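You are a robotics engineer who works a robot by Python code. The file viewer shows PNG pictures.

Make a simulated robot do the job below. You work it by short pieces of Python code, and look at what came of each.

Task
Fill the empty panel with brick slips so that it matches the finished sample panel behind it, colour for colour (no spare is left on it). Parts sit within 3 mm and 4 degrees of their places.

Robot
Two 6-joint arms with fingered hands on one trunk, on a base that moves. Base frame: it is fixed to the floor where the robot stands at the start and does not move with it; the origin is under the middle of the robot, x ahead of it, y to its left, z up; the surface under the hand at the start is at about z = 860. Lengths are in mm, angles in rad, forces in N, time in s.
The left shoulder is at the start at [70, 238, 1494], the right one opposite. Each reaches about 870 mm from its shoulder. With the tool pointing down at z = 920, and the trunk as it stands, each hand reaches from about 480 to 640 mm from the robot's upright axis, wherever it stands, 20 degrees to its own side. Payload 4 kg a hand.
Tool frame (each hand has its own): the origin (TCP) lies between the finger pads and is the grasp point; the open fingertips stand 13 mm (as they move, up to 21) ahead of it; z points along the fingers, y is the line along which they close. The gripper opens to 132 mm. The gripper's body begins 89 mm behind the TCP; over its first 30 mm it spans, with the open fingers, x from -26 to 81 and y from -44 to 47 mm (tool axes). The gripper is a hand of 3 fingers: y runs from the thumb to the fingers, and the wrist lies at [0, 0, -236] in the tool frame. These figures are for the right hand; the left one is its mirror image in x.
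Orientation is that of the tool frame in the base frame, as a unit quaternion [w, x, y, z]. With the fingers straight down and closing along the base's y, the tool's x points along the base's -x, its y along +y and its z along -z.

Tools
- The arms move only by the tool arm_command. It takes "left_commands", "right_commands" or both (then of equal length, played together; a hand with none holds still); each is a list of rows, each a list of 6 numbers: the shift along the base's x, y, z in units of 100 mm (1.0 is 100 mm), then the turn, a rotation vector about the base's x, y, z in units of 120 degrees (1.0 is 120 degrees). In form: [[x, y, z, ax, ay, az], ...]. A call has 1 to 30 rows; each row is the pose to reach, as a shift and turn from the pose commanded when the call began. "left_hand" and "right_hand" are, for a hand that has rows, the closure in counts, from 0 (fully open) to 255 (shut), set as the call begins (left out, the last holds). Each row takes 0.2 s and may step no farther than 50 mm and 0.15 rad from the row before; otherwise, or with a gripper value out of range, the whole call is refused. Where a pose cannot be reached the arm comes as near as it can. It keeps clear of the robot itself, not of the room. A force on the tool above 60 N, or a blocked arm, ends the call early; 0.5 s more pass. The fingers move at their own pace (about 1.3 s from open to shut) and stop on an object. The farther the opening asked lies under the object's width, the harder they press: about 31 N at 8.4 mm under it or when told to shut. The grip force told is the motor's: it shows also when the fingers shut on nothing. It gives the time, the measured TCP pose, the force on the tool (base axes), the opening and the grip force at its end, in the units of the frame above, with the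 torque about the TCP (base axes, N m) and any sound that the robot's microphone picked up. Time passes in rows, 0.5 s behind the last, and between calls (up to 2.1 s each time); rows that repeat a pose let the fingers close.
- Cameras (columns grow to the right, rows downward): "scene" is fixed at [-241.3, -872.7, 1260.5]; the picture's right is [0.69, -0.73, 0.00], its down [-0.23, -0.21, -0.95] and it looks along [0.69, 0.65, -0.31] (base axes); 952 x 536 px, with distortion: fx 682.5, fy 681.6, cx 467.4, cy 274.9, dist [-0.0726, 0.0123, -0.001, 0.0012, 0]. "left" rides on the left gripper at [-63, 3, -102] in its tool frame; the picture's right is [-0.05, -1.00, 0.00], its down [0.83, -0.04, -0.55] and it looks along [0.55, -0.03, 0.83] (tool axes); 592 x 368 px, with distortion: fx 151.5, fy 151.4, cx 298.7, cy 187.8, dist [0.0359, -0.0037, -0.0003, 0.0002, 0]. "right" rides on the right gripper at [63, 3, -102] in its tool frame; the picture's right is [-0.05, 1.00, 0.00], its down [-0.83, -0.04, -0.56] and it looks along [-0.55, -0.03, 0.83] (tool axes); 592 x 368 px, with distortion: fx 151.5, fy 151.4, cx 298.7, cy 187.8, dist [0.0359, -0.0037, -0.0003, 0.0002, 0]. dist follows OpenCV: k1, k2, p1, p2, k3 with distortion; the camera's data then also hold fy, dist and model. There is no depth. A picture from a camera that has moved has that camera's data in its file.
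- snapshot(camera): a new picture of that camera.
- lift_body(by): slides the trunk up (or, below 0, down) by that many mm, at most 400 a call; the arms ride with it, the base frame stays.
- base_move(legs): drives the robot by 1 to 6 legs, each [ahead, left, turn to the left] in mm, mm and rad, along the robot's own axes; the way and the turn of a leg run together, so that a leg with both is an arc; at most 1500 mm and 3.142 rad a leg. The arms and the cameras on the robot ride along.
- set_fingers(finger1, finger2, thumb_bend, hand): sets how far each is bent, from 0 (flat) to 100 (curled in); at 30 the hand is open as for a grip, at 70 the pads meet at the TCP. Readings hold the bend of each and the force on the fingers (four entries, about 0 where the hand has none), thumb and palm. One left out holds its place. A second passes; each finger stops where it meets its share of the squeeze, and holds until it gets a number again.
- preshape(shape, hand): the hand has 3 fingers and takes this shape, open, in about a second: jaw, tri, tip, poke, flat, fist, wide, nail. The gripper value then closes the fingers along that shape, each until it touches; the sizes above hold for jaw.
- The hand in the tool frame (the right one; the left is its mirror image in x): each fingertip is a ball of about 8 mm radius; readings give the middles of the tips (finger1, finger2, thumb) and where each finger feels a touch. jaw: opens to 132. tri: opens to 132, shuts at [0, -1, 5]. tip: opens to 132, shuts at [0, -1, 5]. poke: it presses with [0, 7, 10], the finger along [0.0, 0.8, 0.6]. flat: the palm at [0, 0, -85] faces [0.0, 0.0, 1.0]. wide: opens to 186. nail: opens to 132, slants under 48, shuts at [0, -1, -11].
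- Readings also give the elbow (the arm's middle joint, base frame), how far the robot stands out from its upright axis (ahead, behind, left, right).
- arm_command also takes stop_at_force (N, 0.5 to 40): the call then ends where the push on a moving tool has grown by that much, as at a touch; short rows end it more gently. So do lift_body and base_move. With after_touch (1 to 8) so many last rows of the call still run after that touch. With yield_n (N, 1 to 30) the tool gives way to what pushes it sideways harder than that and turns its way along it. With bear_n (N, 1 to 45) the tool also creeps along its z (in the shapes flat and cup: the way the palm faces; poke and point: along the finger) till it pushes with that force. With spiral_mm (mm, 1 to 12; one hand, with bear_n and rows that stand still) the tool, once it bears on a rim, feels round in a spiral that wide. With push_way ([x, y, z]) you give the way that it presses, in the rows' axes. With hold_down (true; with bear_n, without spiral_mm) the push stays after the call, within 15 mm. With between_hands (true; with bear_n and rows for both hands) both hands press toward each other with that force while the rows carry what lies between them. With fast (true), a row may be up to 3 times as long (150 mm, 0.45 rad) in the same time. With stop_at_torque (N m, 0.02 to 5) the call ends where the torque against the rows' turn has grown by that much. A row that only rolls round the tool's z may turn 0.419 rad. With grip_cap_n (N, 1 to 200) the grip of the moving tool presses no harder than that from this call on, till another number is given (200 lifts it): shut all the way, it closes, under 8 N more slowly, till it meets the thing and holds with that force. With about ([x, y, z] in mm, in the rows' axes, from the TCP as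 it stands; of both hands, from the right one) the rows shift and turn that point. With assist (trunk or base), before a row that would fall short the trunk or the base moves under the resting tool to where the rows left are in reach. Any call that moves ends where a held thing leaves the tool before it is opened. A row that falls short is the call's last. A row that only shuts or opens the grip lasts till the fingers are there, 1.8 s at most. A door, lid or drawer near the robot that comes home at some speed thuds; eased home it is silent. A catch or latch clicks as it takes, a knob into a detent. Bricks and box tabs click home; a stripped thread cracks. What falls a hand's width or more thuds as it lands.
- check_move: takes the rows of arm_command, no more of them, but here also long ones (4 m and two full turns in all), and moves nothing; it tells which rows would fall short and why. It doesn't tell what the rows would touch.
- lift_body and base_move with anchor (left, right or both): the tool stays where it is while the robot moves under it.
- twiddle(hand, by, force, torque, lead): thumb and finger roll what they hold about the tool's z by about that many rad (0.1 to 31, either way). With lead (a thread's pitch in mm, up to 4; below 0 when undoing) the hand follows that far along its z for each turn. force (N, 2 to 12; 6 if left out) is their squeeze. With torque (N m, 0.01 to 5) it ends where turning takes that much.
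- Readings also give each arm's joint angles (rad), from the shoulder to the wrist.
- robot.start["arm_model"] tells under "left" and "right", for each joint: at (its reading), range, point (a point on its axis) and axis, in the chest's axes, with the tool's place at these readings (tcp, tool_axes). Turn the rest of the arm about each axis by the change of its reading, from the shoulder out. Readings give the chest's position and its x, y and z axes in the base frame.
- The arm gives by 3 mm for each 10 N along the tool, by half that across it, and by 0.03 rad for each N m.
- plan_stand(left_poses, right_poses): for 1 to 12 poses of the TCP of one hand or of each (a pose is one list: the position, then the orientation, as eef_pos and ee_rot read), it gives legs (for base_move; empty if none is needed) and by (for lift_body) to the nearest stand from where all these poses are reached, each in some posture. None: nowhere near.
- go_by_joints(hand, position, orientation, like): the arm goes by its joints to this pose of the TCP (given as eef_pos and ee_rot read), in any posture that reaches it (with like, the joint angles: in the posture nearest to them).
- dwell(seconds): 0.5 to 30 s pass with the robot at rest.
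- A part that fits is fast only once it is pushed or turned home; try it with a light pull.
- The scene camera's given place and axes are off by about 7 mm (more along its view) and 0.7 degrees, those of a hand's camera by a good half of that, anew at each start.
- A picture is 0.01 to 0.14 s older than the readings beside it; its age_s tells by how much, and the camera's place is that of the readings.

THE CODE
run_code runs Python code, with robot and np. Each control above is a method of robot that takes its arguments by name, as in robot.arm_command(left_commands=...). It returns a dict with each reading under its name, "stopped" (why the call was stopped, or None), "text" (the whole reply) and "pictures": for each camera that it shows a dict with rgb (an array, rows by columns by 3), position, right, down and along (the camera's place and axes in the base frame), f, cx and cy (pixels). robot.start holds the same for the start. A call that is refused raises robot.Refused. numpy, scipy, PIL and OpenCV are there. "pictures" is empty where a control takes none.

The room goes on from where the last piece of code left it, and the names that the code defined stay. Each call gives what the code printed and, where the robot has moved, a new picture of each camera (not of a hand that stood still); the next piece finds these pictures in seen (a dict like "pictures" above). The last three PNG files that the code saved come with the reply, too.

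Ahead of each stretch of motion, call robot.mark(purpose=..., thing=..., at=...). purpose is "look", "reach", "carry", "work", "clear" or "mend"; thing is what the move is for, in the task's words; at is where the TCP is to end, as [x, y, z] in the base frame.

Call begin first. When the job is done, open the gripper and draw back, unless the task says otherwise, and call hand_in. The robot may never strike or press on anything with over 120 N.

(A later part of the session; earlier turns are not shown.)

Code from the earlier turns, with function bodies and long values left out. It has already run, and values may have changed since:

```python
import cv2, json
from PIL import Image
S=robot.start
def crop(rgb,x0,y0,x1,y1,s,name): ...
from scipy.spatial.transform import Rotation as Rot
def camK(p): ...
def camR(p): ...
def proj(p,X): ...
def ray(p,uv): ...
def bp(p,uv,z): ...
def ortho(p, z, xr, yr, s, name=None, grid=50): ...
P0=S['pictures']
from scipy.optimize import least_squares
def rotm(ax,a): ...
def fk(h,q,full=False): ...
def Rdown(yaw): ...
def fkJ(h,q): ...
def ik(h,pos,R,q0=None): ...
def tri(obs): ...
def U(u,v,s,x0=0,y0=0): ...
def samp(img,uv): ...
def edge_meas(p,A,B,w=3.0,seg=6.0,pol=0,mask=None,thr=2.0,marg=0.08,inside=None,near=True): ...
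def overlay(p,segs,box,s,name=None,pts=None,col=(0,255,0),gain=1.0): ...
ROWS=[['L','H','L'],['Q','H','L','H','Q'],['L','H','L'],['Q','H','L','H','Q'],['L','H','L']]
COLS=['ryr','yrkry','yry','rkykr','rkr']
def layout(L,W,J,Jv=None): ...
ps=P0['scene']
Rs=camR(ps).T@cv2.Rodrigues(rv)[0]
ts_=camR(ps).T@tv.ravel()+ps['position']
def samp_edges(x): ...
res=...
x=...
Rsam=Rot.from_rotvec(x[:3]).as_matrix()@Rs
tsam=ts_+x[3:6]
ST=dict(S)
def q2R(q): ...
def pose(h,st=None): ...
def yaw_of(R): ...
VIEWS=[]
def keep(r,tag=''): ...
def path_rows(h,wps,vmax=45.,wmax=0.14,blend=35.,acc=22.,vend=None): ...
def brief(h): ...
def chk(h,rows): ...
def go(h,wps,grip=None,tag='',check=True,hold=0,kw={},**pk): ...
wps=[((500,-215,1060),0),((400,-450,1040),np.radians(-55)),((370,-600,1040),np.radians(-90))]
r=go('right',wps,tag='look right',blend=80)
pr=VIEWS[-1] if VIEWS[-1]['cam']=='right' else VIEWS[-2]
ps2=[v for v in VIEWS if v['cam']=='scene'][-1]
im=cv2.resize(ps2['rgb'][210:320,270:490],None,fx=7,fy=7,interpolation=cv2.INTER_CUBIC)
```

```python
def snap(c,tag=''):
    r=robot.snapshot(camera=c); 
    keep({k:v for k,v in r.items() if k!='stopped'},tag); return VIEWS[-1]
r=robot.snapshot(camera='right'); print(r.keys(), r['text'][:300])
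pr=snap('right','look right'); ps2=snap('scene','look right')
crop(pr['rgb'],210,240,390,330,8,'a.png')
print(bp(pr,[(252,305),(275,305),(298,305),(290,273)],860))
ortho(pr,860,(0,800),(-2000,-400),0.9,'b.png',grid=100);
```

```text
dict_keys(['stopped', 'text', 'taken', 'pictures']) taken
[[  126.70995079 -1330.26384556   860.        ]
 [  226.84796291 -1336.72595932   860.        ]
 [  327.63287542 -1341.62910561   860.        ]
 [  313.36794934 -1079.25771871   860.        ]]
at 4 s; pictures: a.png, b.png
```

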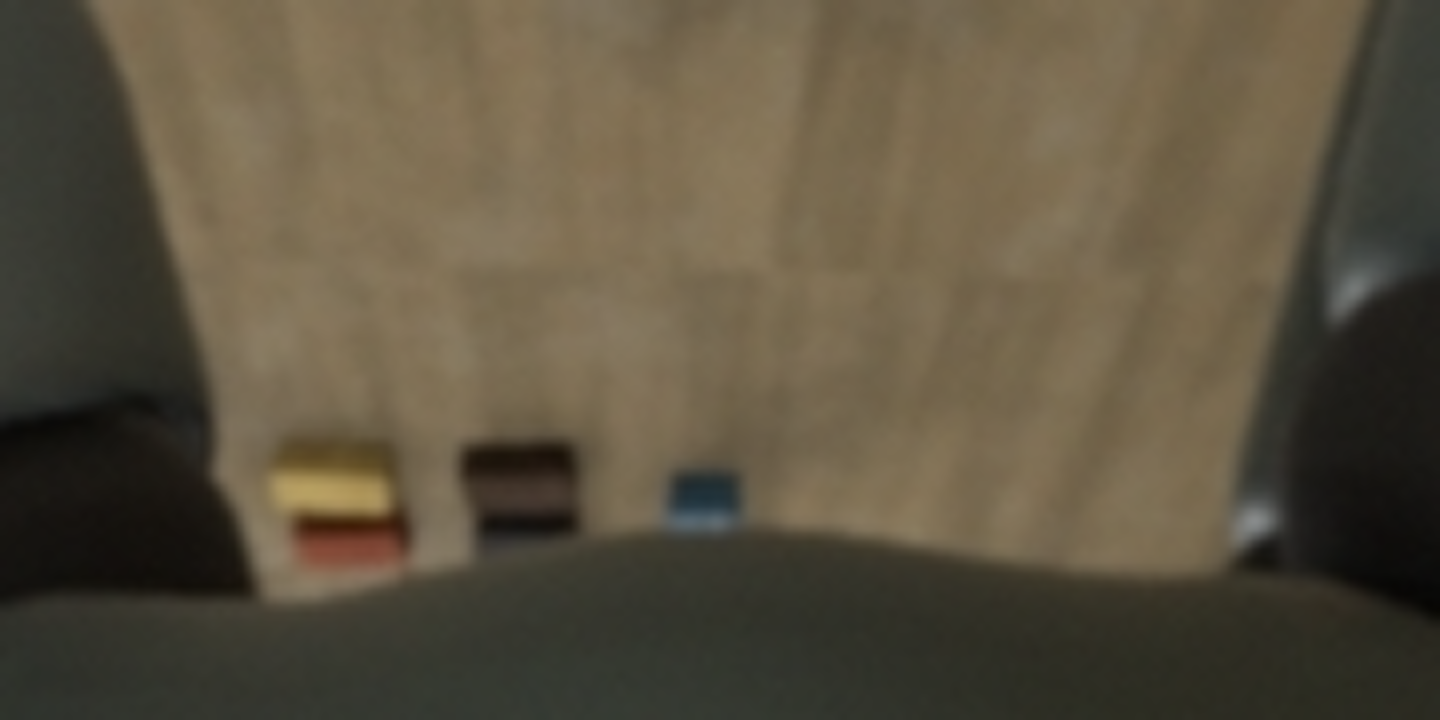

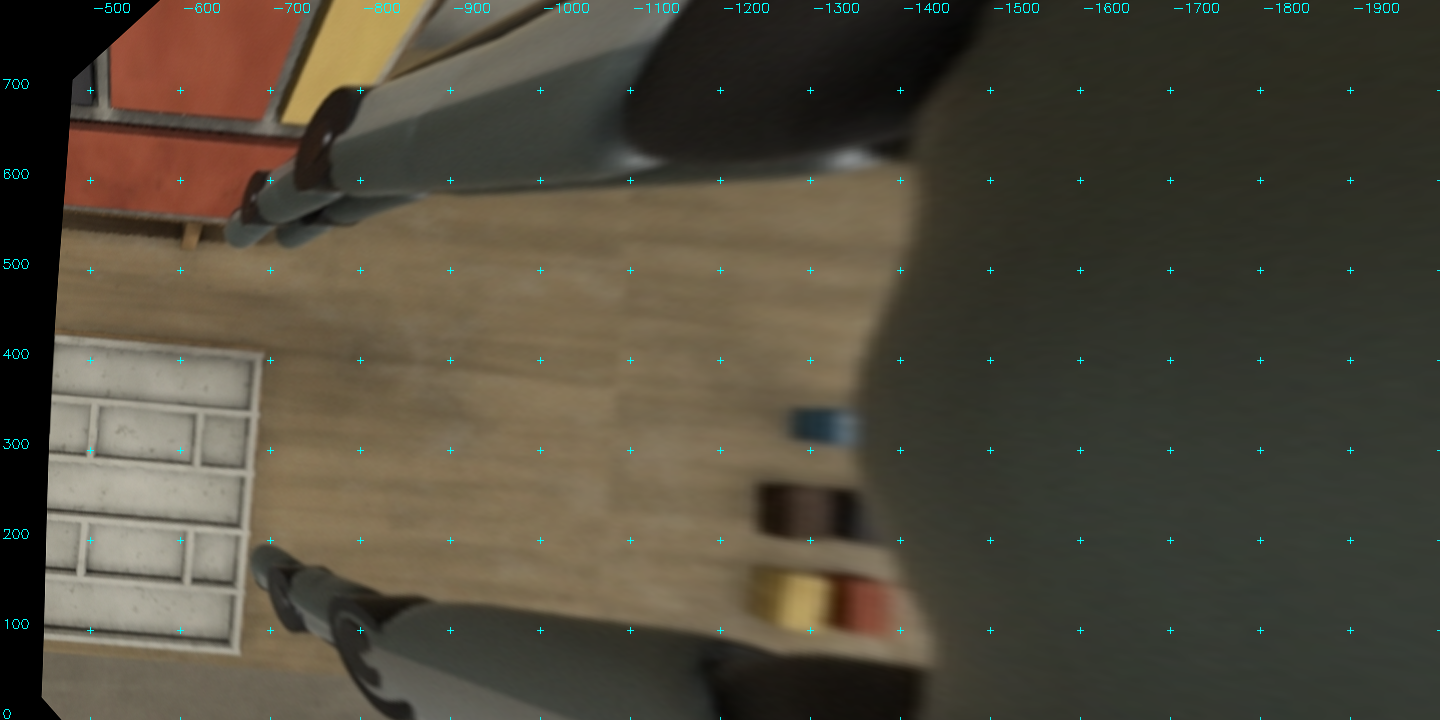

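```python
robot.mark(purpose='look',thing='the small yellow brick slips',at=[385,-690,1045])
r=go('right',[((385,-690,1045),np.radians(-42))],tag='look rear right')
pr2=snap('right','look rear right'); ps3=snap('scene','look rear right')
crop(pr2['rgb'],0,0,592,368,2.6,'a.png')
```

```text
right t=5.9 pos [ 383.2 -690.  1048.3] yaw -42.20 tilt [ 0.32 -0.12] F [0.2, -0.1, -0.6] T [0.02, 0.03, 0.01] gap 132.1 grip 0.0 base [-1.4, -2.0, 0.0] stopped None
at 6 s; pictures: scene, right, a.png
```

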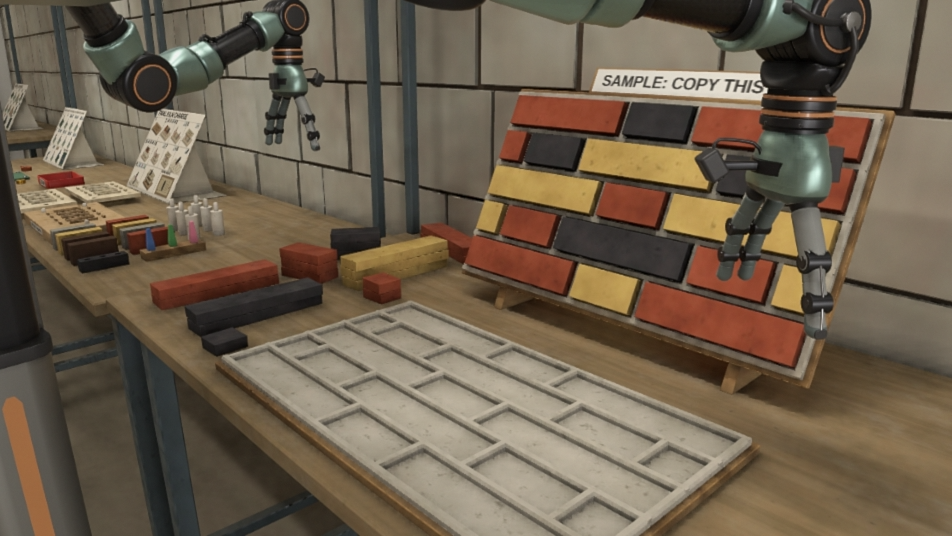

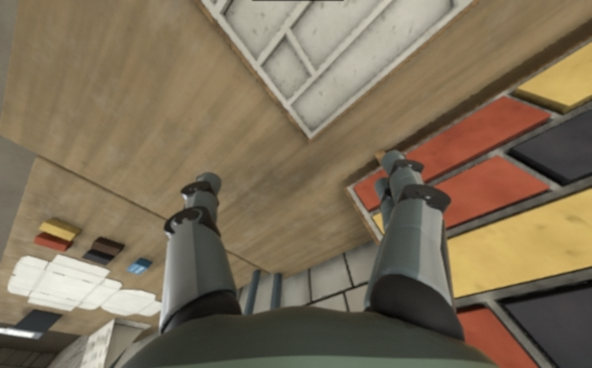

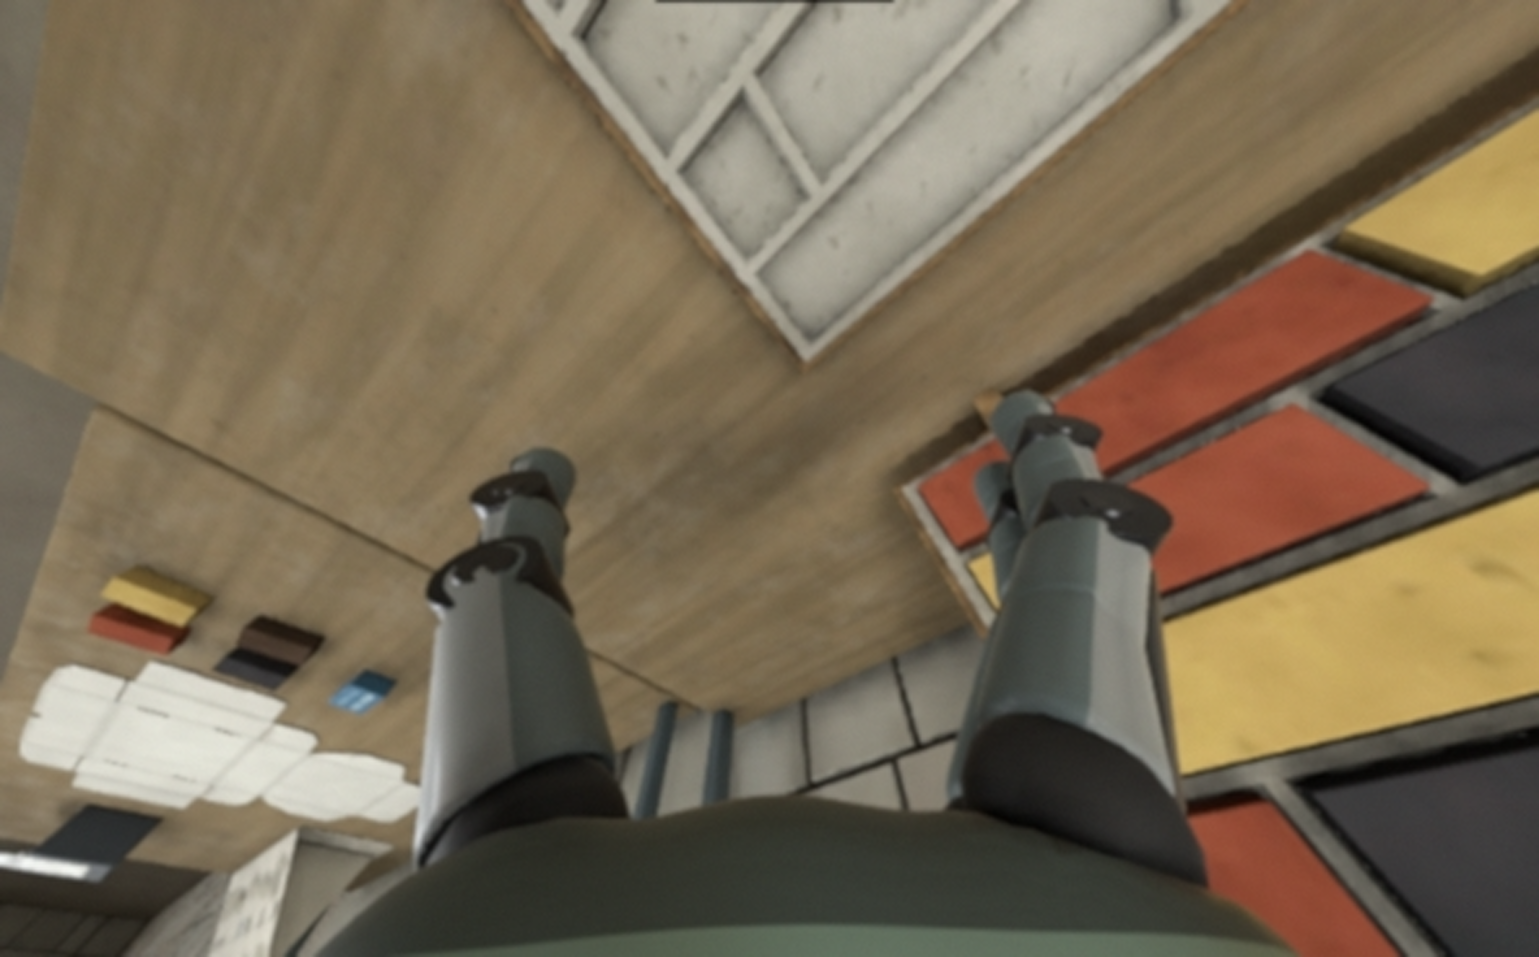

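```python
crop(pr['rgb'],90,0,360,190,5.5,'a.png')
im=cv2.resize(ps3['rgb'][255:405,450:860],None,fx=3.6,fy=3.6,interpolation=cv2.INTER_CUBIC)
Image.fromarray((255*(im/255.)**0.5).astype(np.uint8)).save('b.png')
```

```text
at 6 s; pictures: a.png, b.png
```

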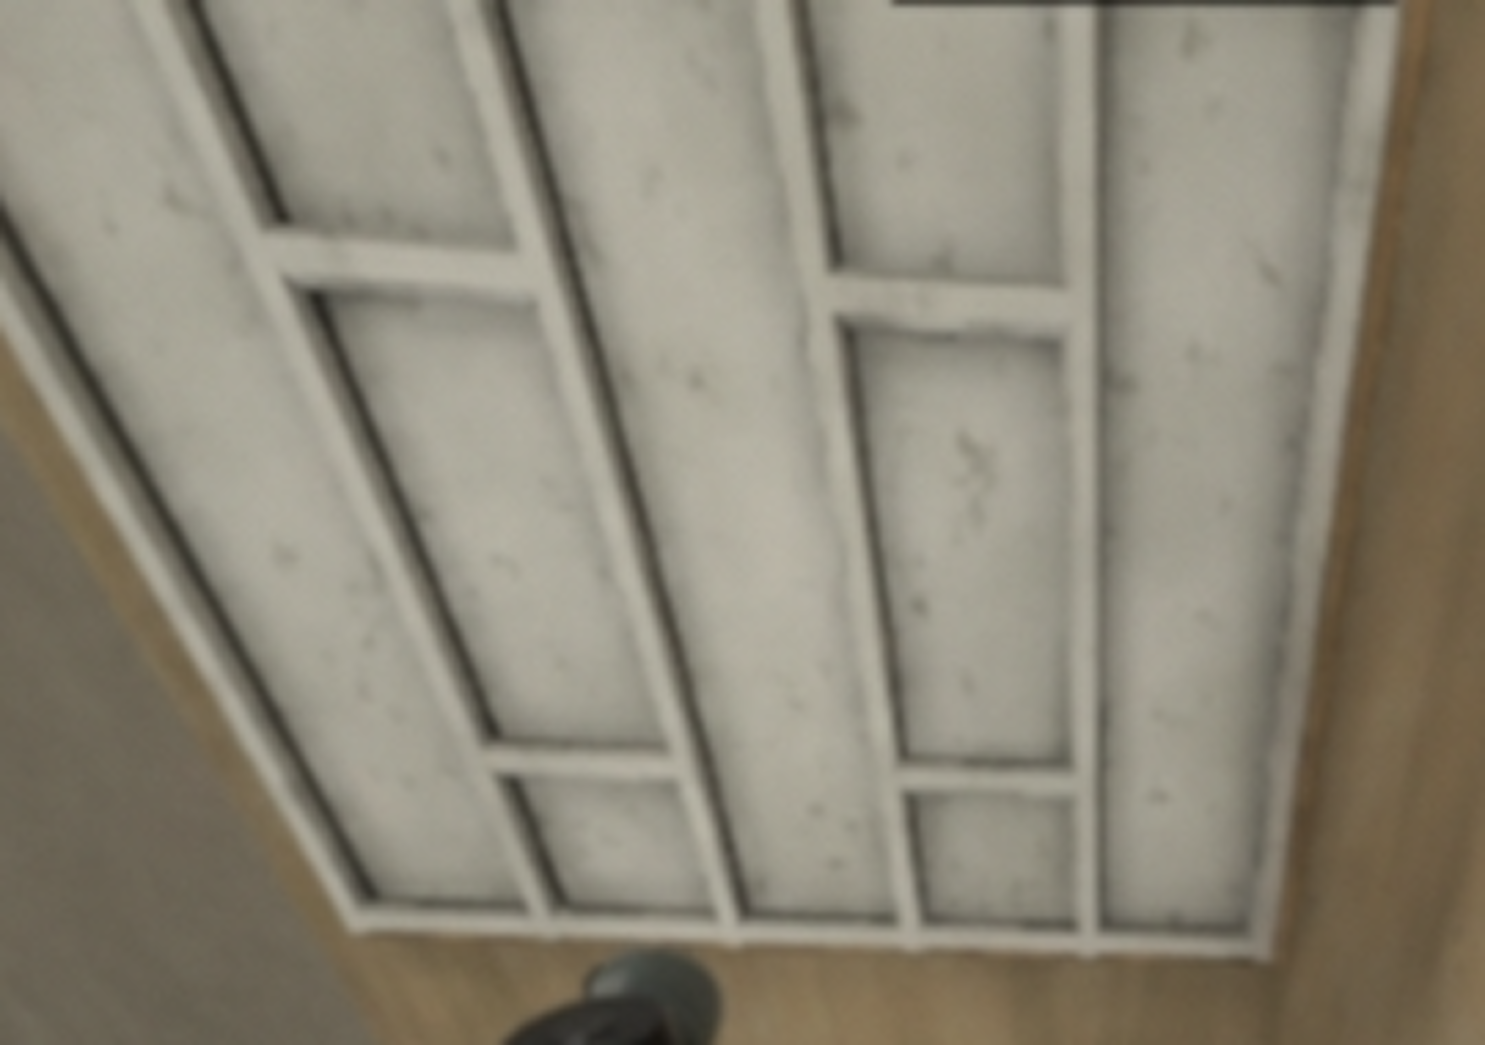

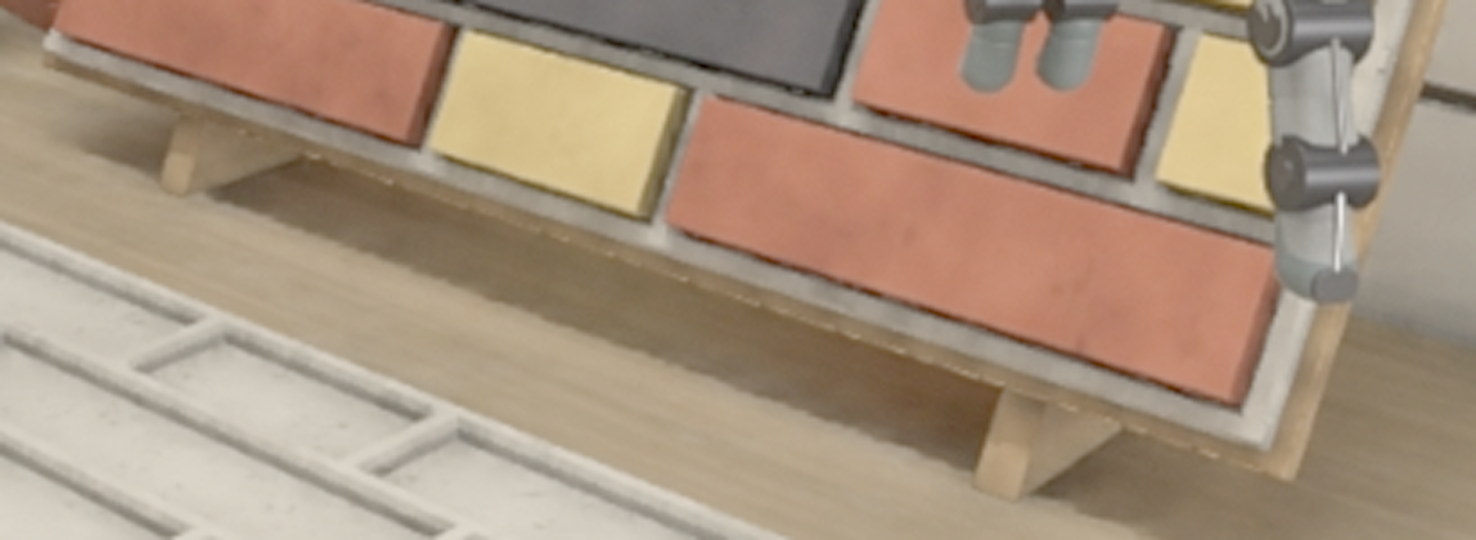

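```python
lib=r'''
DN=['one','M','P','J','b','h','e','ez','T']
def dv(**k):
    v=np.zeros(len(DN))
    for a,b in k.items(): v[DN.index(a)]=b
    return v
FR={'L':1.,'H':.5,'Q':.25}
CELL={}
for r_,row in enumerate(ROWS):
    u=-1.25
    for i,k in enumerate(row):
        CELL[(r_,i)]=(u+FR[k]/2,r_-2,k,COLS[r_][i]); u+=FR[k]
def dims(par=None):
    par=PAR if par is None else par
    return np.r_[1,par['dims']]
def objT(name,par=None):
    par=PAR if par is None else par
    x=par[name]
    if name=='sample': return Rot.from_rotvec(x[:3]).as_matrix(),x[3:6]
    if name=='panel': return rotm([0,0,1],x[3]),np.array([x[0],x[1],x[2]])
    o=OBJ[name]; d=dims(par); T=d[8]
    z=par['ztab'][0]+o['n']*T if o['on']=='table' else par['panel'][2]-d[5]+T
    return rotm([0,0,1],x[2]),np.array([x[0],x[1],z])
def osize(name):
    d=dims(); return np.array([FR[OBJ[name]['k']]*d[1]-d[3],d[2]-d[3],d[8]])
def cam(p,par=None,own=True):
    par=PAR if par is None else par
    if 'R0' not in p: p['R0']=camR(p)
    c=par['cam_'+p['cam']]; R=p['R0']; pos=p['position']+R.T@c[3:]; R=Rot.from_rotvec(c[:3]).as_matrix().T@R
    k='v%d'%p['id']
    if own and k in par:
        c=par[k]; pos=pos+c[3:]; R=R@Rot.from_rotvec(c[:3]).as_matrix().T
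    q=dict(p); q.update(position=pos,right=R[0],down=R[1],along=R[2]); 
    if 'fl' not in p: p['fl']=p['rgb'].astype(np.float32)
    q['fl']=p['fl']; return q
def handmask(p):
    c=cam(p); H,W=p['rgb'].shape[:2]; m=np.zeros((H,W),np.uint8); st=p['st']
    def blob(A,B,ra,rb):
        for t in np.linspace(0,1,25):
            X=A+(B-A)*t; r=ra+(rb-ra)*t; d=(X-c['position']); D=np.linalg.norm(d)
            if D<r+3: continue
            d/=D; a=np.cross(d,[0.3,0.5,0.8]); a/=np.linalg.norm(a); b=np.cross(d,a); th=np.linspace(0,2*np.pi,16,endpoint=False)
            uv=proj(c,X+r*(np.outer(np.cos(th),a)+np.outer(np.sin(th),b))); uv=uv[uv[:,0]>-5000]
            if len(uv)>2: cv2.fillConvexPoly(m,cv2.convexHull(np.round(uv).astype(np.int32)),1)
    for h in ['left','right']:
        T,R=pose(h,st); w=lambda v:T+R@np.array(v,float)
        for tip in st[h+'_fingertips']:
            s=np.sign(tip[1]); a=w(tip); k=w([tip[0],tip[1]+s*5,tip[2]-22]); j=w([tip[0],s*(0.55*abs(tip[1])+22),tip[2]-48]); b=w([tip[0],s*30,-92])
            blob(a,k,10,14); blob(k,j,14,16); blob(j,b,16,17)
        if h==p['cam']: 
            m[303:]=1; m[:3]=1
        else:
            blob(w([0,0,-110]),w([0,0,-240]),62,62); blob(w([0,0,-240]),np.array(st[h+'_elbow']),65,65)
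            s=1 if h=='right' else -1; blob(w([s*30,0,-115]),w([s*70,0,-110]),22,26)
    return m>0
def boxes_of(p):
    B=[]
    for n in p['objs']:
        R,t=objT(n); s=osize(n); B.append((n,R,t,np.array([-s[0]/2,-s[1]/2,-s[2]]),np.array([s[0]/2,s[1]/2,0])))
    R,t=objT('sample'); B.append(('sample',R,t,np.array([-298,-172,-35]),np.array([298,172,-9])))
    if p.get('held') is not None: B.append(('held',)+tuple(p['held']))
    return B
def hidden(C,X,B,skip=(),grow=1.5):
    X=np.atleast_2d(X); out=np.zeros(len(X),bool)
    for n,R,t,lo,hi in B:
        if n in skip: continue
        o=(C-t)@R; d=(X-C)@R; d=np.where(np.abs(d)<1e-9,1e-9,d)
        g=np.array([grow,grow,0]); t1=(lo-g-o)/d; t2=(hi+g-o)/d
        tn=np.minimum(t1,t2).max(1); tf=np.maximum(t1,t2).min(1)
        out|=(tn<tf)&(tn>0)&((1-tn)*np.linalg.norm(d,axis=1)>5)
    return out
def rect(u,v,hu,hv,z):
    return [np.array([u+a*hu,v+b*hv,z]) for a,b in [(-1,-1),(1,-1),(1,1),(-1,1)]]
Z0=dv()
def model_edges(p,what):
    c=cam(p); C=c['position']; d=dims(); E=[]
    for name in what:
        R,t=objT(name); Cl=(C-t)@R
        if name=='sample':
            for key,(u,v,k,col) in CELL.items():
                if col=='k': continue
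                Q=rect(dv(M=u),dv(P=v),dv(M=FR[k]/2,J=-.5),dv(P=.5,J=-.5),Z0); ins=sum(Q)/4
                for i in range(4): E.append((name,Q[i],Q[(i+1)%4],ins,[1,0,-1],1.0,'s'))
        elif name=='panel':
            for key,(u,v,k,col) in CELL.items():
                if key in p['filled']: continue
                Qs=rect(dv(M=u),dv(P=v),dv(M=FR[k]/2,b=-.5),dv(P=.5,b=-.5),dv(ez=-1))
                Qf=rect(dv(M=u),dv(P=v),dv(M=FR[k]/2,b=-.5),dv(P=.5,b=-.5),dv(h=-1))
                Qt=rect(dv(M=u),dv(P=v),dv(M=FR[k]/2,b=-.5,e=1),dv(P=.5,b=-.5,e=1),Z0)
                for i,n in enumerate([(0,1,0),(-1,0,0),(0,-1,0),(1,0,0)]):
                    A=Qs[i]@d; lat=(Cl-A)@n; up=Cl[2]-A[2]; j=(i+1)%4
                    mid=(Qs[i]+Qs[j])/2; ins=mid+np.outer(n,dv(one=5))
                    if lat>0:
                        E.append((name,Qs[i],Qs[j],ins,-1,0.6,'sh'))
                        hp=np.linalg.norm(proj(c,R@(mid@d)+t)-proj(c,R@(((Qf[i]+Qf[j])/2)@d)+t))
                        if hp>2.5 and lat/up>0.6: E.append((name,Qf[i],Qf[j],ins+np.outer([0,0,1],dv(ez=1,h=-1)),1,0.4,'fl'))
                    elif -lat/up<d[6]/d[7]: E.append((name,Qs[i],Qs[j],ins,-1,0.5,'sb'))
                    else: E.append((name,Qt[i],Qt[j],ins+np.outer([0,0,1],dv(ez=1)),-1,0.4,'tp'))
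        else:
            o=OBJ[name]; hu=dv(M=FR[o['k']]/2,J=-.5); hv=dv(P=.5,J=-.5)
            if o.get('turned'): pass
            Q=rect(Z0,Z0,hu,hv,Z0); Qb=rect(Z0,Z0,hu,hv,dv(T=-1)); ins=sum(Q)/4
            covered=any(OBJ[m].get('under')==name for m in p['objs'])
            ns=[(0,-1,0),(1,0,0),(0,1,0),(-1,0,0)]; vis=[(Cl-Q[i]@d)@ns[i]>0 for i in range(4)]
            pol={'r':[.7,-.7,0],'y':[.45,.35,-.8],'k':[-.7,-.6,-.2]}[o['c']]
            if o['on']!='table' and o['c']=='k': pol=0
            for i in range(4):
                j=(i+1)%4
                if not covered:
                    if not vis[i]: E.append((name,Q[i],Q[j],ins,pol,1.0,'sil'))
                    else:
                        mid=(Q[i]+Q[j])/2; a_,b_=proj(c,R@(Q[i]@d)+t),proj(c,R@(Q[j]@d)+t)
                        lat=(Cl-Q[i]@d)@ns[i]
                        if lat/Cl[2]>0.2: E.append((name,Q[i],Q[j],ins,1,0.7,'cr'))
                if vis[i] and o['on']=='table' and o['n']==1 and (Cl-Q[i]@d)@ns[i]/Cl[2]>0.2:
                    E.append((name,Qb[i],Qb[j],ins,pol,0.4,'bot'))
                if vis[i]!=vis[j] and Cl[2]<0.8*np.linalg.norm(Cl) and o['on']=='table':
                    E.append((name,Q[j],Qb[j],ins+np.outer([0,0,1],dv(T=-.5)),pol,0.7,'ver'))
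    return E
def measure(p,what,w=3.0,thr=2.0):
    c=cam(p); d=dims(); B=boxes_of(p); out=[]
    if 'mask' not in p: p['mask']=handmask(p)
    for name,A,Bq,ins,pol,wt,kind in model_edges(p,what):
        R,t=objT(name); a,b=R@(A@d)+t,R@(Bq@d)+t; ln=np.linalg.norm(a-b)
        ms=edge_meas(c,a,b,w,seg=8,pol=pol,mask=p['mask'],inside=R@(ins@d)+t,marg=min(0.2,(6 if name=='panel' else 3.5)/ln),thr=thr)
        if not ms: continue
        X=np.array([a+(b-a)*m[0] for m in ms]); hid=hidden(c['position'],X,B,skip=(name,))
        for m,hd in zip(ms,hid):
            if not hd: out.append((name,A+(Bq-A)*m[0],m[1],m[2],wt*min(1,m[3]/6),kind))
    return out
def pack(ms):
    G={}
    for m in ms: G.setdefault(m[0],[]).append(m)
    return {n:(np.array([m[1] for m in g]),np.array([m[2] for m in g]),np.array([m[3] for m in g]),np.array([m[4] for m in g]),[m[5] for m in g]) for n,g in G.items()}
def vres(p,G,par,raw=False):
    c=cam(p,par); d=dims(par); X=[];U_=[];N=[];Wt=[]
    for n,(Bm,uv,nn,wt,_) in G.items():
        R,t=objT(n,par); X.append((Bm@d)@R.T+t); U_.append(uv); N.append(nn); Wt.append(wt)
    if not X: return np.zeros(0)
    r=((proj(c,np.vstack(X))-np.vstack(U_))*np.vstack(N)).sum(1)
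    return r if raw else r*np.concatenate(Wt)
def solve(MS,free,sig=0.5,extra=None,iters=6,verbose=True):
    """MS: {view id: packed}; Gauss-Newton with Cauchy weights and priors"""
    off={}; n=0
    for k in free: off[k]=n; n+=len(PAR[k])
    for it in range(iters):
        Hs=np.zeros((n,n)); g=np.zeros(n)
        for vid,G in MS.items():
            p=VIEWS[vid]; r0=vres(p,G,PAR)
            if not len(r0): continue
            ks=[k for k in free if k in G or k in('dims','ztab','cam_'+p['cam'],'v%d'%vid) or k=='panel']
            cols=[]; Jc=[]
            for k in ks:
                for i in range(len(PAR[k])):
                    par=dict(PAR); x=PAR[k].copy(); x[i]+=1e-5; par[k]=x
                    Jc.append((vres(p,G,par)-r0)/1e-5); cols.append(off[k]+i)
            if not cols: continue
            Jm=np.array(Jc).T; wt=1/(1+(r0/(sig*(1+2*(it==0))))**2)/sig**2*0.25
            Hs[np.ix_(cols,cols)]+=Jm.T@(Jm*wt[:,None]); g[cols]+=Jm.T@(wt*r0)
        for k in free:
            mu,sd=PRI[k] if k in PRI else (PAR[k],np.full(len(PAR[k]),30.))
            i=np.arange(len(mu))+off[k]; Hs[i,i]+=1/np.asarray(sd)**2; g[i]+=(PAR[k]-mu)/np.asarray(sd)**2
        if extra is not None:
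            r0=extra(PAR); Jc=[]
            for k in free:
                for i in range(len(PAR[k])):
                    par=dict(PAR); x=PAR[k].copy(); x[i]+=1e-5; par[k]=x; Jc.append((extra(par)-r0)/1e-5)
            Jm=np.array(Jc).T; Hs+=Jm.T@Jm; g+=Jm.T@r0
        dx=-np.linalg.solve(Hs,g)
        for k in free: PAR[k]=PAR[k]+dx[off[k]:off[k]+len(PAR[k])]
    sd=np.sqrt(np.diag(np.linalg.inv(Hs))); SD.update({k:sd[off[k]:off[k]+len(PAR[k])] for k in free})
    if verbose:
        print(' '.join('%d:%s n%d m%.2f'%(v,VIEWS[v]['cam'][0],len(r),np.median(np.abs(r))) for v,G in MS.items() for r in [vres(VIEWS[v],G,PAR,True)] if len(r)))
def show(p,what,box,s,name,G=None,gain=1.0,extra=[]):
    c=cam(p); d=dims(); segs=list(extra); B=boxes_of(p)
    for n,A,Bq,*_ in model_edges(p,what):
        R,t=objT(n); a,b=R@(A@d)+t,R@(Bq@d)+t
        if not hidden(c['position'],(a+b)/2,B,skip=(n,))[0]: segs.append((a,b))
    pts=np.vstack([g[1] for g in G.values()]) if G else None
    return overlay(c,segs,box,s,name,pts=pts,gain=gain)
def rep(*ks):
    for k in ks:
        x=PAR[k].copy(); s=SD.get(k,x*0).copy()
        a=[0,1,2] if (k.startswith('cam') or k[0]=='v') else [3] if k=='panel' else [2] if k in OBJ else []
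        x[a]=np.degrees(x[a]); s[a]=np.degrees(s[a]); print(k,x.round(2).tolist(),'+-',s.round(2).tolist())
'''
open('lib.py','w').write(lib); exec(lib)
np.set_printoptions(suppress=True,linewidth=160)
SD={}
PAR={'dims':np.array([224.5,62,12,9,8,2.5,3,20.]),'ztab':np.array([860.]),
 'sample':np.r_[Rot.from_matrix(Rsam).as_rotvec(),P0['scene']['position']+(tsam-P0['scene']['position'])*224.5/227.33],
 'panel':np.array([272,-392,881,np.radians(-93.7)]),'cam_scene':np.zeros(6),'cam_left':np.zeros(6),'cam_right':np.zeros(6)}
a=np.radians
PRI={'dims':(PAR['dims'].copy(),[8,3,2,2,3,1,1.5,3]),'ztab':(np.array([860.]),[4]),
 'cam_scene':(np.zeros(6),[a(.6)]*3+[6,6,9]),'cam_left':(np.zeros(6),[a(.35)]*3+[3,3,4]),'cam_right':(np.zeros(6),[a(.35)]*3+[3,3,4])}
OBJ={}
print([(v['id'],v['cam'],v['tag']) for v in VIEWS])
for v in VIEWS: v['objs']=[]; v['filled']=set()
ims=[]
for i in [1,2,3,5]:
    v=VIEWS[i]; im=show(v,['panel','sample'],(0,0,592,368),1.3,None)
    m=cv2.resize(handmask(v).astype(np.uint8),(im.shape[1],im.shape[0])); cs,_=cv2.findContours(m,cv2.RETR_LIST,cv2.CHAIN_APPROX_NONE); cv2.drawContours(im,cs,-1,(255,0,255),1); ims.append(im)
Image.fromarray(np.vstack([np.hstack(ims[:2]),np.hstack(ims[2:])])).save('a.png')
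show(VIEWS[0],['panel'],(200,280,780,536),2.6,'b.png');
```

```text
[(0, 'scene', 'start'), (1, 'right', 'start'), (2, 'left', 'start'), (3, 'right', 'look right'), (4, 'scene', 'look right'), (5, 'right', 'look rear right'), (6, 'scene', 'look rear right')]
at 6 s; pictures: a.png, b.png
```

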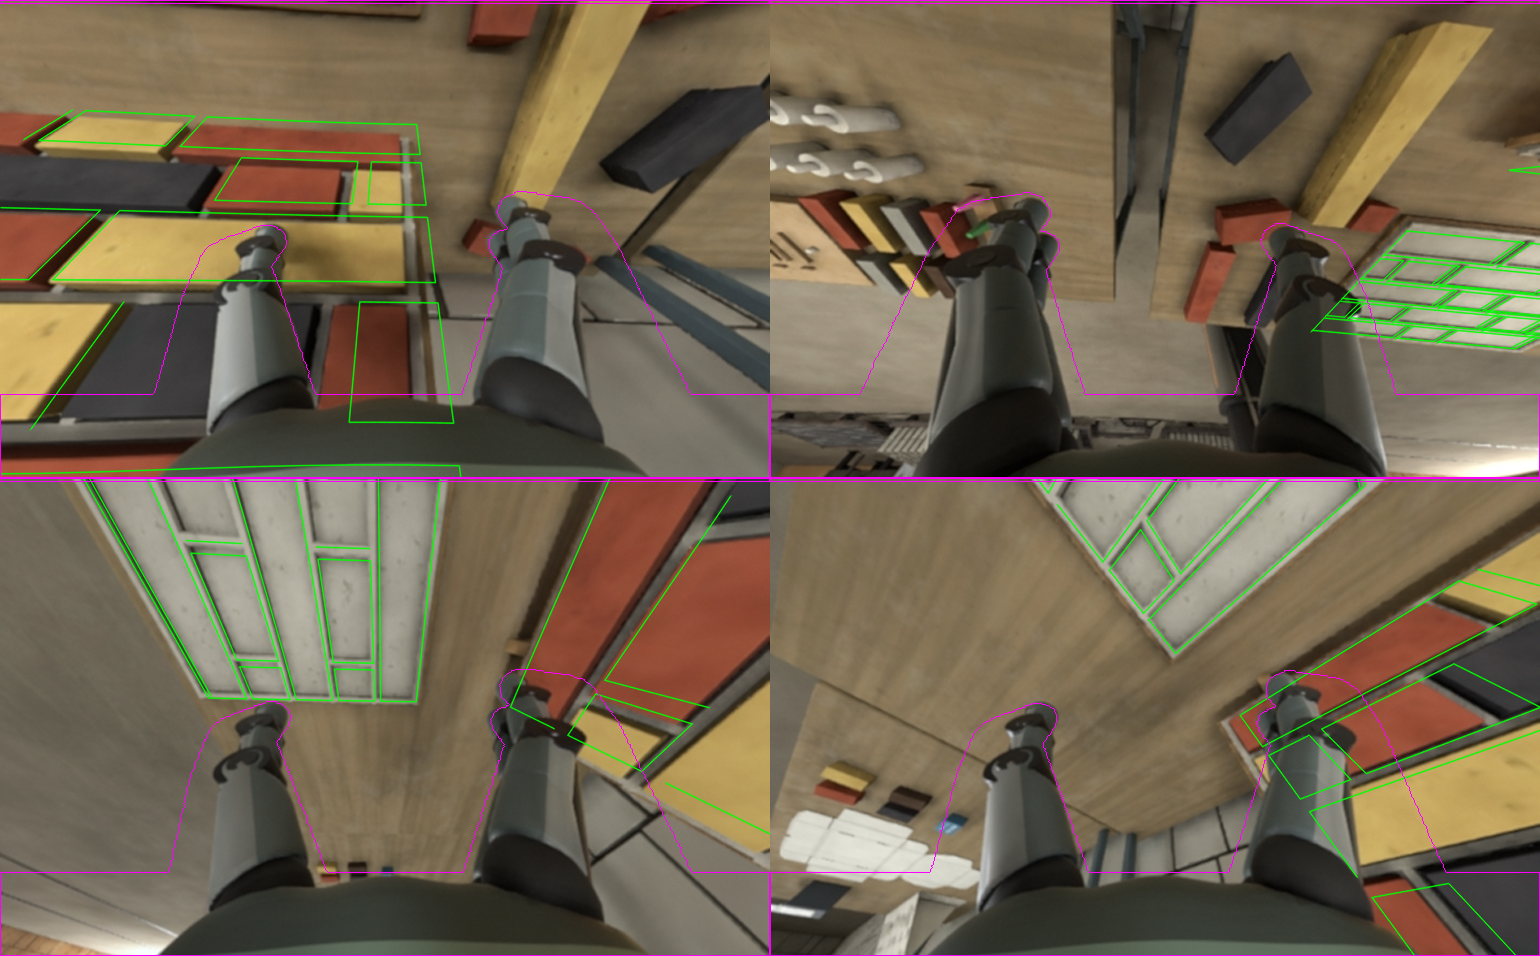

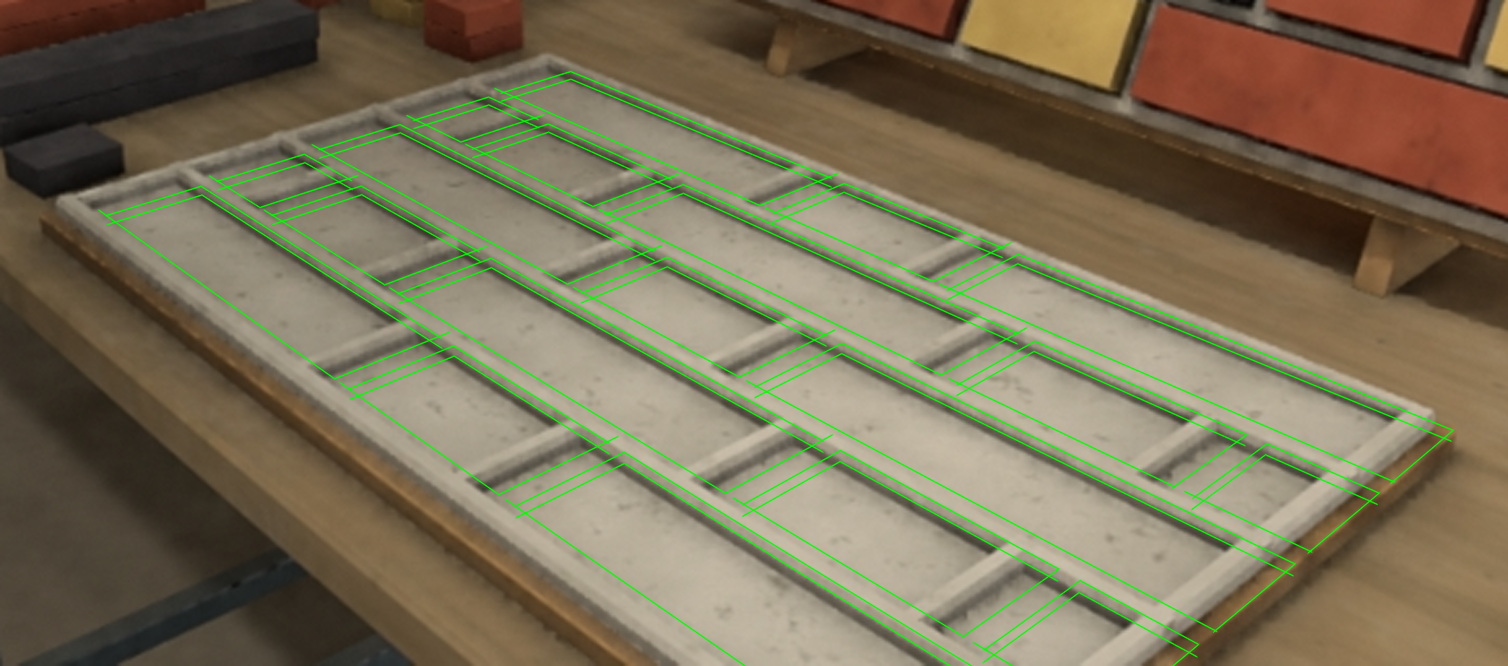

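```python
lib=lib.replace("k=w([tip[0],tip[1]+s*5,tip[2]-22]); j=w([tip[0],s*(0.55*abs(tip[1])+22),tip[2]-48]); b=w([tip[0],s*30,-92])",
 "k=w([tip[0],s*(0.78*abs(tip[1])+12),tip[2]-20]); j=w([tip[0],s*(0.52*abs(tip[1])+18),tip[2]-44]); b=w([tip[0],s*25,-92])").replace("blob(a,k,10,14); blob(k,j,14,16); blob(j,b,16,17)","blob(a,k,11,14); blob(k,j,14,15); blob(j,b,15,14.5)")
open('lib.py','w').write(lib); exec(lib)
def pc(u,v): return np.array([dv(M=u),dv(P=v),Z0])
def sc_(u,v,su,sv): return np.array([dv(M=u,J=su*.5),dv(P=v,J=sv*.5),Z0])
pts=[(0,'panel',pc(-1.25,2.5),U(632,67,3,200,280)),(0,'panel',pc(1.25,2.5),U(1640,474,3,200,280)),(0,'panel',pc(-1.25,-2.5),U(80,229,3,200,280)),
 (3,'panel',pc(1.25,2.5),U(1262,947,5.5,90,0)),(3,'panel',pc(1.25,-2.5),U(355,918,5.5,90,0)),(5,'panel',pc(1.25,2.5),U(806,348,2.6)),(2,'panel',pc(-1.25,2.5),U(1287,450,2.6)),
 (0,'sample',sc_(-1.25,-2.5,1,1),U(74,609,3,440,60)),(0,'sample',sc_(1.25,-2.5,-1,1),U(1053,918,3,440,60)),(0,'sample',sc_(1.25,2.5,-1,-1),U(1288,174,3,440,60)),(0,'sample',sc_(-1.25,2.5,1,-1),U(238,105,3,440,60)),
 (1,'sample',sc_(-1.25,-2.5,1,1),U(800,269,2.6)),(1,'sample',sc_(-1.25,.5,1,-1),U(810,573,2.6)),(1,'sample',sc_(-.25,.5,-1,-1),U(100,566,2.6)),
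 (5,'sample',sc_(.25,-2.5,1,1),U(1312,252,2.6)),(5,'sample',sc_(.25,-1.5,1,-1),U(1432,298,2.6)),(5,'sample',sc_(1.25,-2.5,-1,1),U(918,486,2.6))]
def ptres(par):
    o=[]
    for v,n,B,uv in pts:
        R,t=objT(n,par); o.append(proj(cam(VIEWS[v],par),R@(B@dims(par))+t)-uv)
    return np.concatenate(o)/0.7
FREE=['dims','sample','panel','cam_scene','cam_left','cam_right']
solve({},FREE,extra=ptres); print((ptres(PAR)*.7).round(1)); rep(*FREE)
for v in VIEWS: v.pop('mask',None)
for w in [3,2]:
    MS={i:pack(measure(VIEWS[i],['sample','panel'],w)) for i in [0,1,2,3,5]}
    solve(MS,FREE,iters=4)
rep(*FREE)
ims=[show(VIEWS[i],['panel','sample'],(0,0,592,368),1.3,None,MS[i]) for i in [1,2,3,5]]
Image.fromarray(np.vstack([np.hstack(ims[:2]),np.hstack(ims[2:])])).save('a.png')
show(VIEWS[0],['panel'],(200,280,780,536),2.6,'b.png');
```

```text
[ 0.4 -0.4 -0.3  0.2 -0.4  0.3  0.1  0.2 -0.3 -0.2  0.2  0.9 -0.1 -0.   0.2 -0.3  0.5 -0.4 -0.1  0.5 -0.2  0.  -0.   0.3 -0.1  0.1  0.  -0.4 -0.8 -0.7  0.6
  0.3  0.2 -0.1]
dims [225.13, 62.19, 13.66, 9.0, 8.0, 2.5, 3.0, 20.0] +- [0.78, 0.31, 0.87, 2.0, 3.0, 1.0, 1.5, 3.0]
sample [0.86, -0.93, -1.45, 601.67, -414.34, 1057.96] +- [0.01, 0.0, 0.0, 1.92, 1.59, 3.05]
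panel [272.23, -386.85, 879.32, -94.92] +- [1.25, 1.42, 2.9, 0.23]
cam_scene [0.15, 0.68, 0.33, 4.78, 6.03, -6.62] +- [0.19, 0.24, 0.15, 4.46, 3.69, 3.25]
cam_left [-0.01, -0.25, -0.02, -1.2, -0.06, 2.59] +- [0.32, 0.28, 0.3, 2.83, 2.49, 3.34]
cam_right [-0.36, 0.21, 0.17, -1.78, 1.23, -3.71] +- [0.26, 0.18, 0.12, 1.69, 2.09, 2.71]
0:s n1084 m0.10 1:r n225 m0.13 2:l n158 m0.18 3:r n353 m0.35 5:r n190 m0.25
0:s n1099 m0.10 1:r n232 m0.13 2:l n161 m0.21 3:r n362 m0.27 5:r n193 m0.18
dims [224.48, 62.07, 12.01, 7.42, 9.49, 1.22, 4.52, 20.0] +- [0.24, 0.08, 0.09, 0.35, 0.67, 0.63, 0.64, 3.0]
sample [0.85, -0.92, -1.45, 600.74, -413.05, 1057.6] +- [0.0, 0.0, 0.0, 0.35, 0.31, 2.66]
panel [272.15, -387.07, 880.85, -94.59] +- [0.33, 0.35, 2.69, 0.08]
cam_scene [0.03, 0.53, 0.26, 6.8, 4.43, -5.43] +- [0.06, 0.09, 0.07, 1.52, 2.67, 1.29]
cam_left [0.07, -0.34, 0.15, -0.85, -0.23, 3.11] +- [0.25, 0.19, 0.19, 2.58, 2.18, 3.19]
cam_right [-0.09, 0.29, 0.05, -0.79, 1.09, -3.92] +- [0.08, 0.04, 0.03, 0.4, 1.52, 2.21]
at 6 s; pictures: a.png, b.png
```

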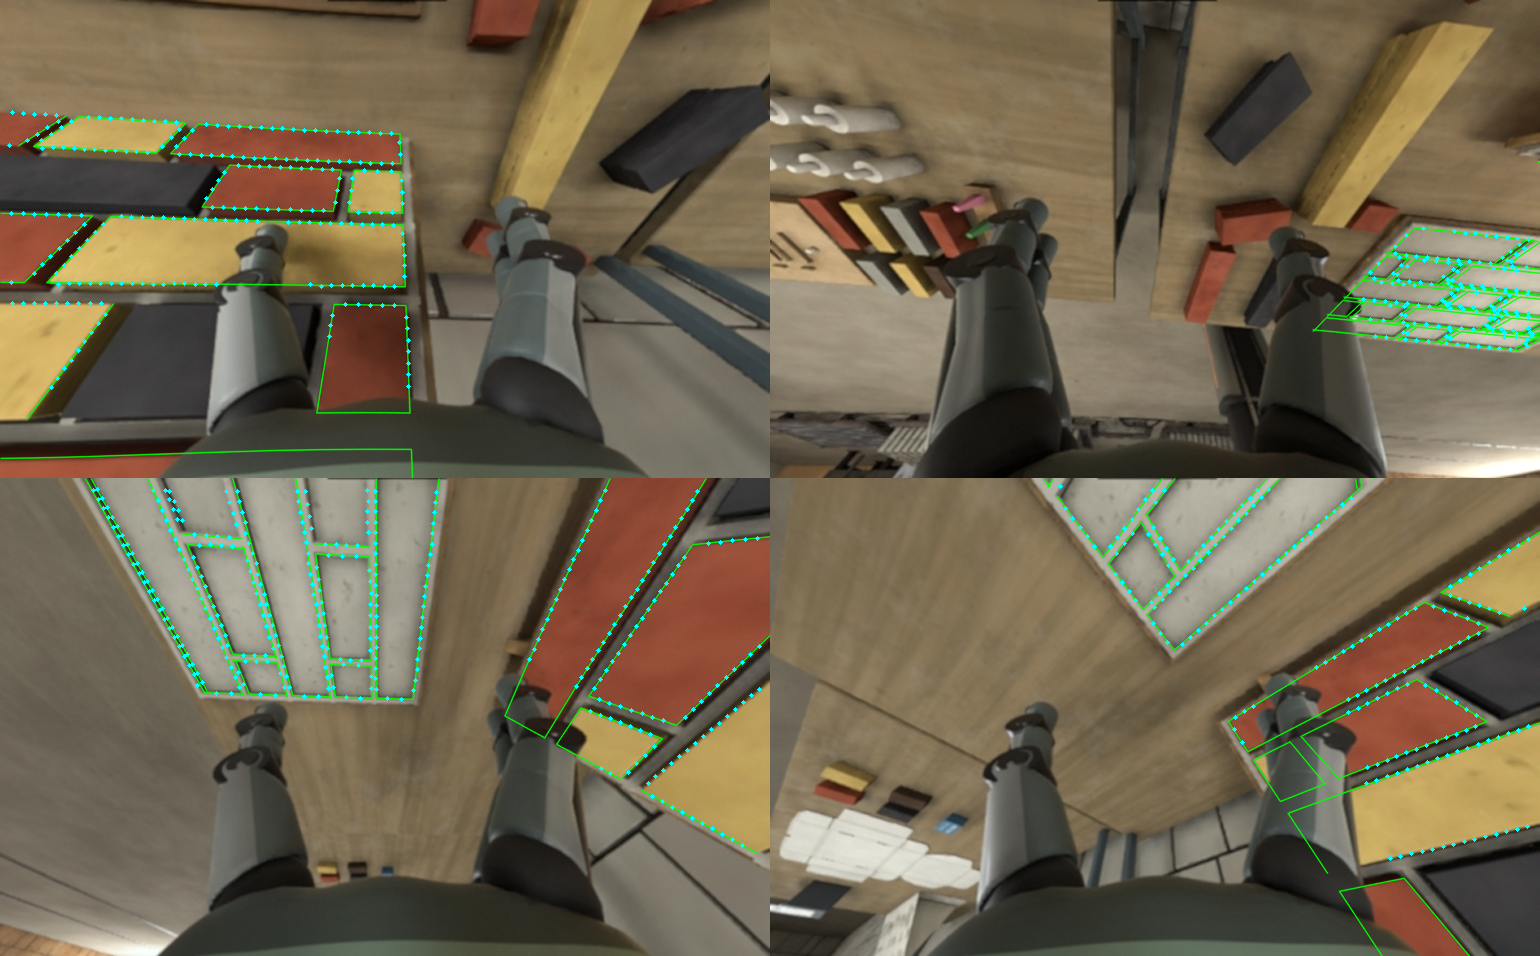

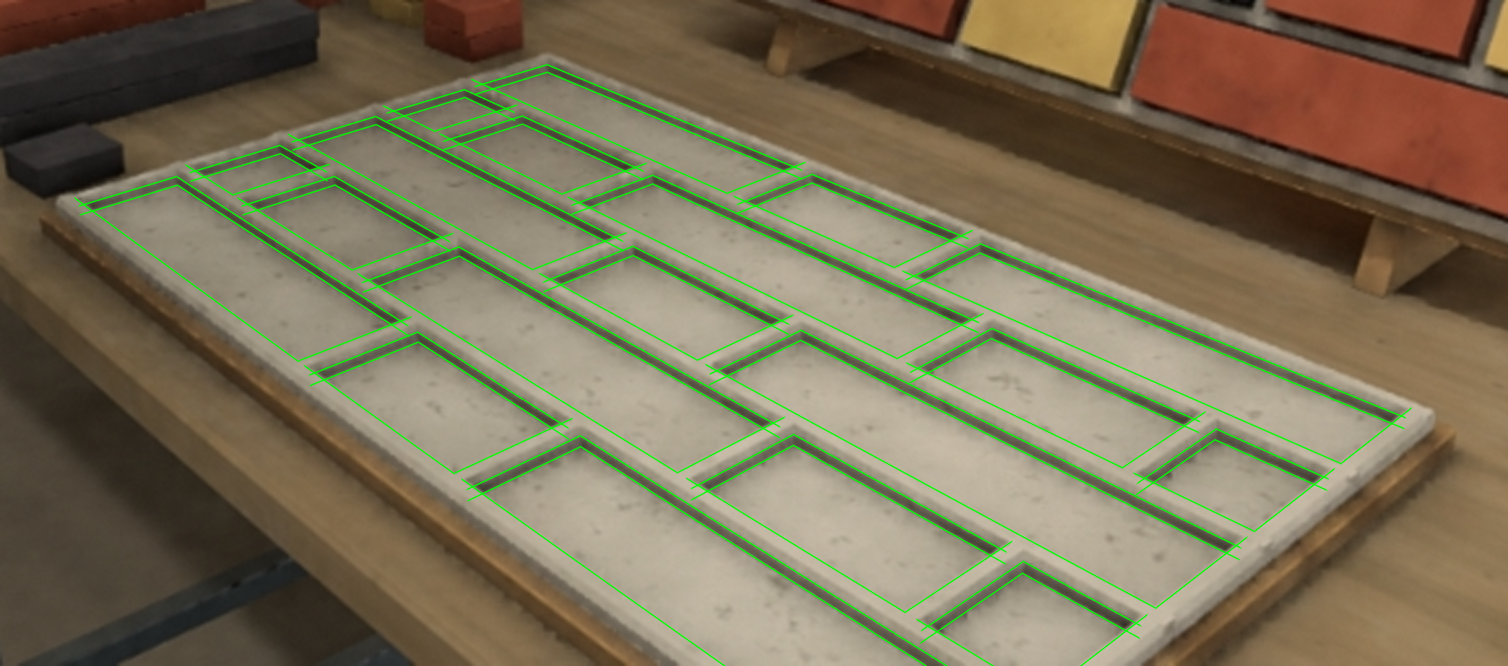

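```python
lib=lib.replace("""                    elif -lat/up<d[6]/d[7]: E.append((name,Qs[i],Qs[j],ins,-1,0.5,'sb'))
                    else: E.append((name,Qt[i],Qt[j],ins+np.outer([0,0,1],dv(ez=1)),-1,0.4,'tp'))""",
"""                    else:
                        th=np.arctan2(-lat,up); o_=np.outer(n,dv(b=0.5*(np.cos(th)-1)))+np.outer([0,0,1],dv(ez=1,b=0.5*(np.sin(th)-1)))
                        E.append((name,Qs[i]+o_,Qs[j]+o_,ins+o_,-1,0.45,'tp'))""")
open('lib.py','w').write(lib); exec(lib)
z4=lambda L:[U(u,v,4,130,200) for u,v in L]
init={'A':('L','r',2,0,z4([(82,334),(120,355),(590,262),(540,238)])),
'B':('L','k',2,0,z4([(220,432),(268,463),(770,336),(715,311)])),
'C':('Q','k',1,0,z4([(412,510),(287,550),(337,582),(470,541)])),
'D':('H','r',3,0,z4([(672,170),(597,196),(755,228),(828,200)])),
'E':('H','k',3,2,[U(u,v,2.6) for u,v in [(878,277),(930,330),(1085,185),(1040,105)]]),
'F':('L','y',3,0,z4([(843,226),(905,250),(1270,160),(1205,142)])),
'G':('Q','r',2,0,z4([(1018,290),(934,310),(995,335),(1084,314)])),
'H':('L','r',2,0,[U(u,v,7,270,210) for u,v in [(1200,90),(1060,105),(1350,265),(1490,245)]])}
for s_,(k,c,n,v,uv) in init.items():
    X=bp(cam(VIEWS[v]),uv,860+19.5*n); e1=(X[2]-X[1]+X[3]-X[0])/2; e2=(X[1]-X[0]+X[2]-X[3])/2
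    print(s_,X.mean(0).round(1),np.linalg.norm(e1).round(1),np.linalg.norm(e2).round(1),np.degrees(np.arctan2(e1[1],e1[0])).round(1))
    for j in range(1,n+1):
        nm=f'{s_}{j}'; OBJ[nm]=dict(k=k,c=c,n=j,on='table',under=f'{s_}{j-1}' if j>1 else None); PAR[nm]=np.r_[X.mean(0)[:2],np.arctan2(e1[1],e1[0])]
for v in VIEWS: v['objs']=list(OBJ)
TOP=['A2','B2','C1','D3','E3','F3','G2','H2']
show(VIEWS[0],TOP,(130,200,490,380),4,'a.png',gain=1.3)
show(VIEWS[2],TOP,(290,0,520,270),4,'b.png',gain=1.3)
show(VIEWS[1],TOP,(330,0,592,230),4,'c.png',gain=1.3);
```

```text
A [279.6 192.6 899. ] 206.0 44.4 -7.3
B [269.   40.1 899. ] 212.0 44.2 -4.5
C [173.  -29.3 879.5] 40.5 50.2 -91.3
D [438.5 143.2 918.5] 99.1 50.9 -79.2
E [595.6 207.  918.5] 97.8 47.8 -40.2
F [554.   30.8 918.5] 210.3 48.2 -3.6
G [459.5 -38.5 899. ] 45.0 43.0 -94.3
H [745.9  77.3 899. ] 206.1 45.8 -111.3
at 6 s; pictures: a.png, b.png, c.png
```

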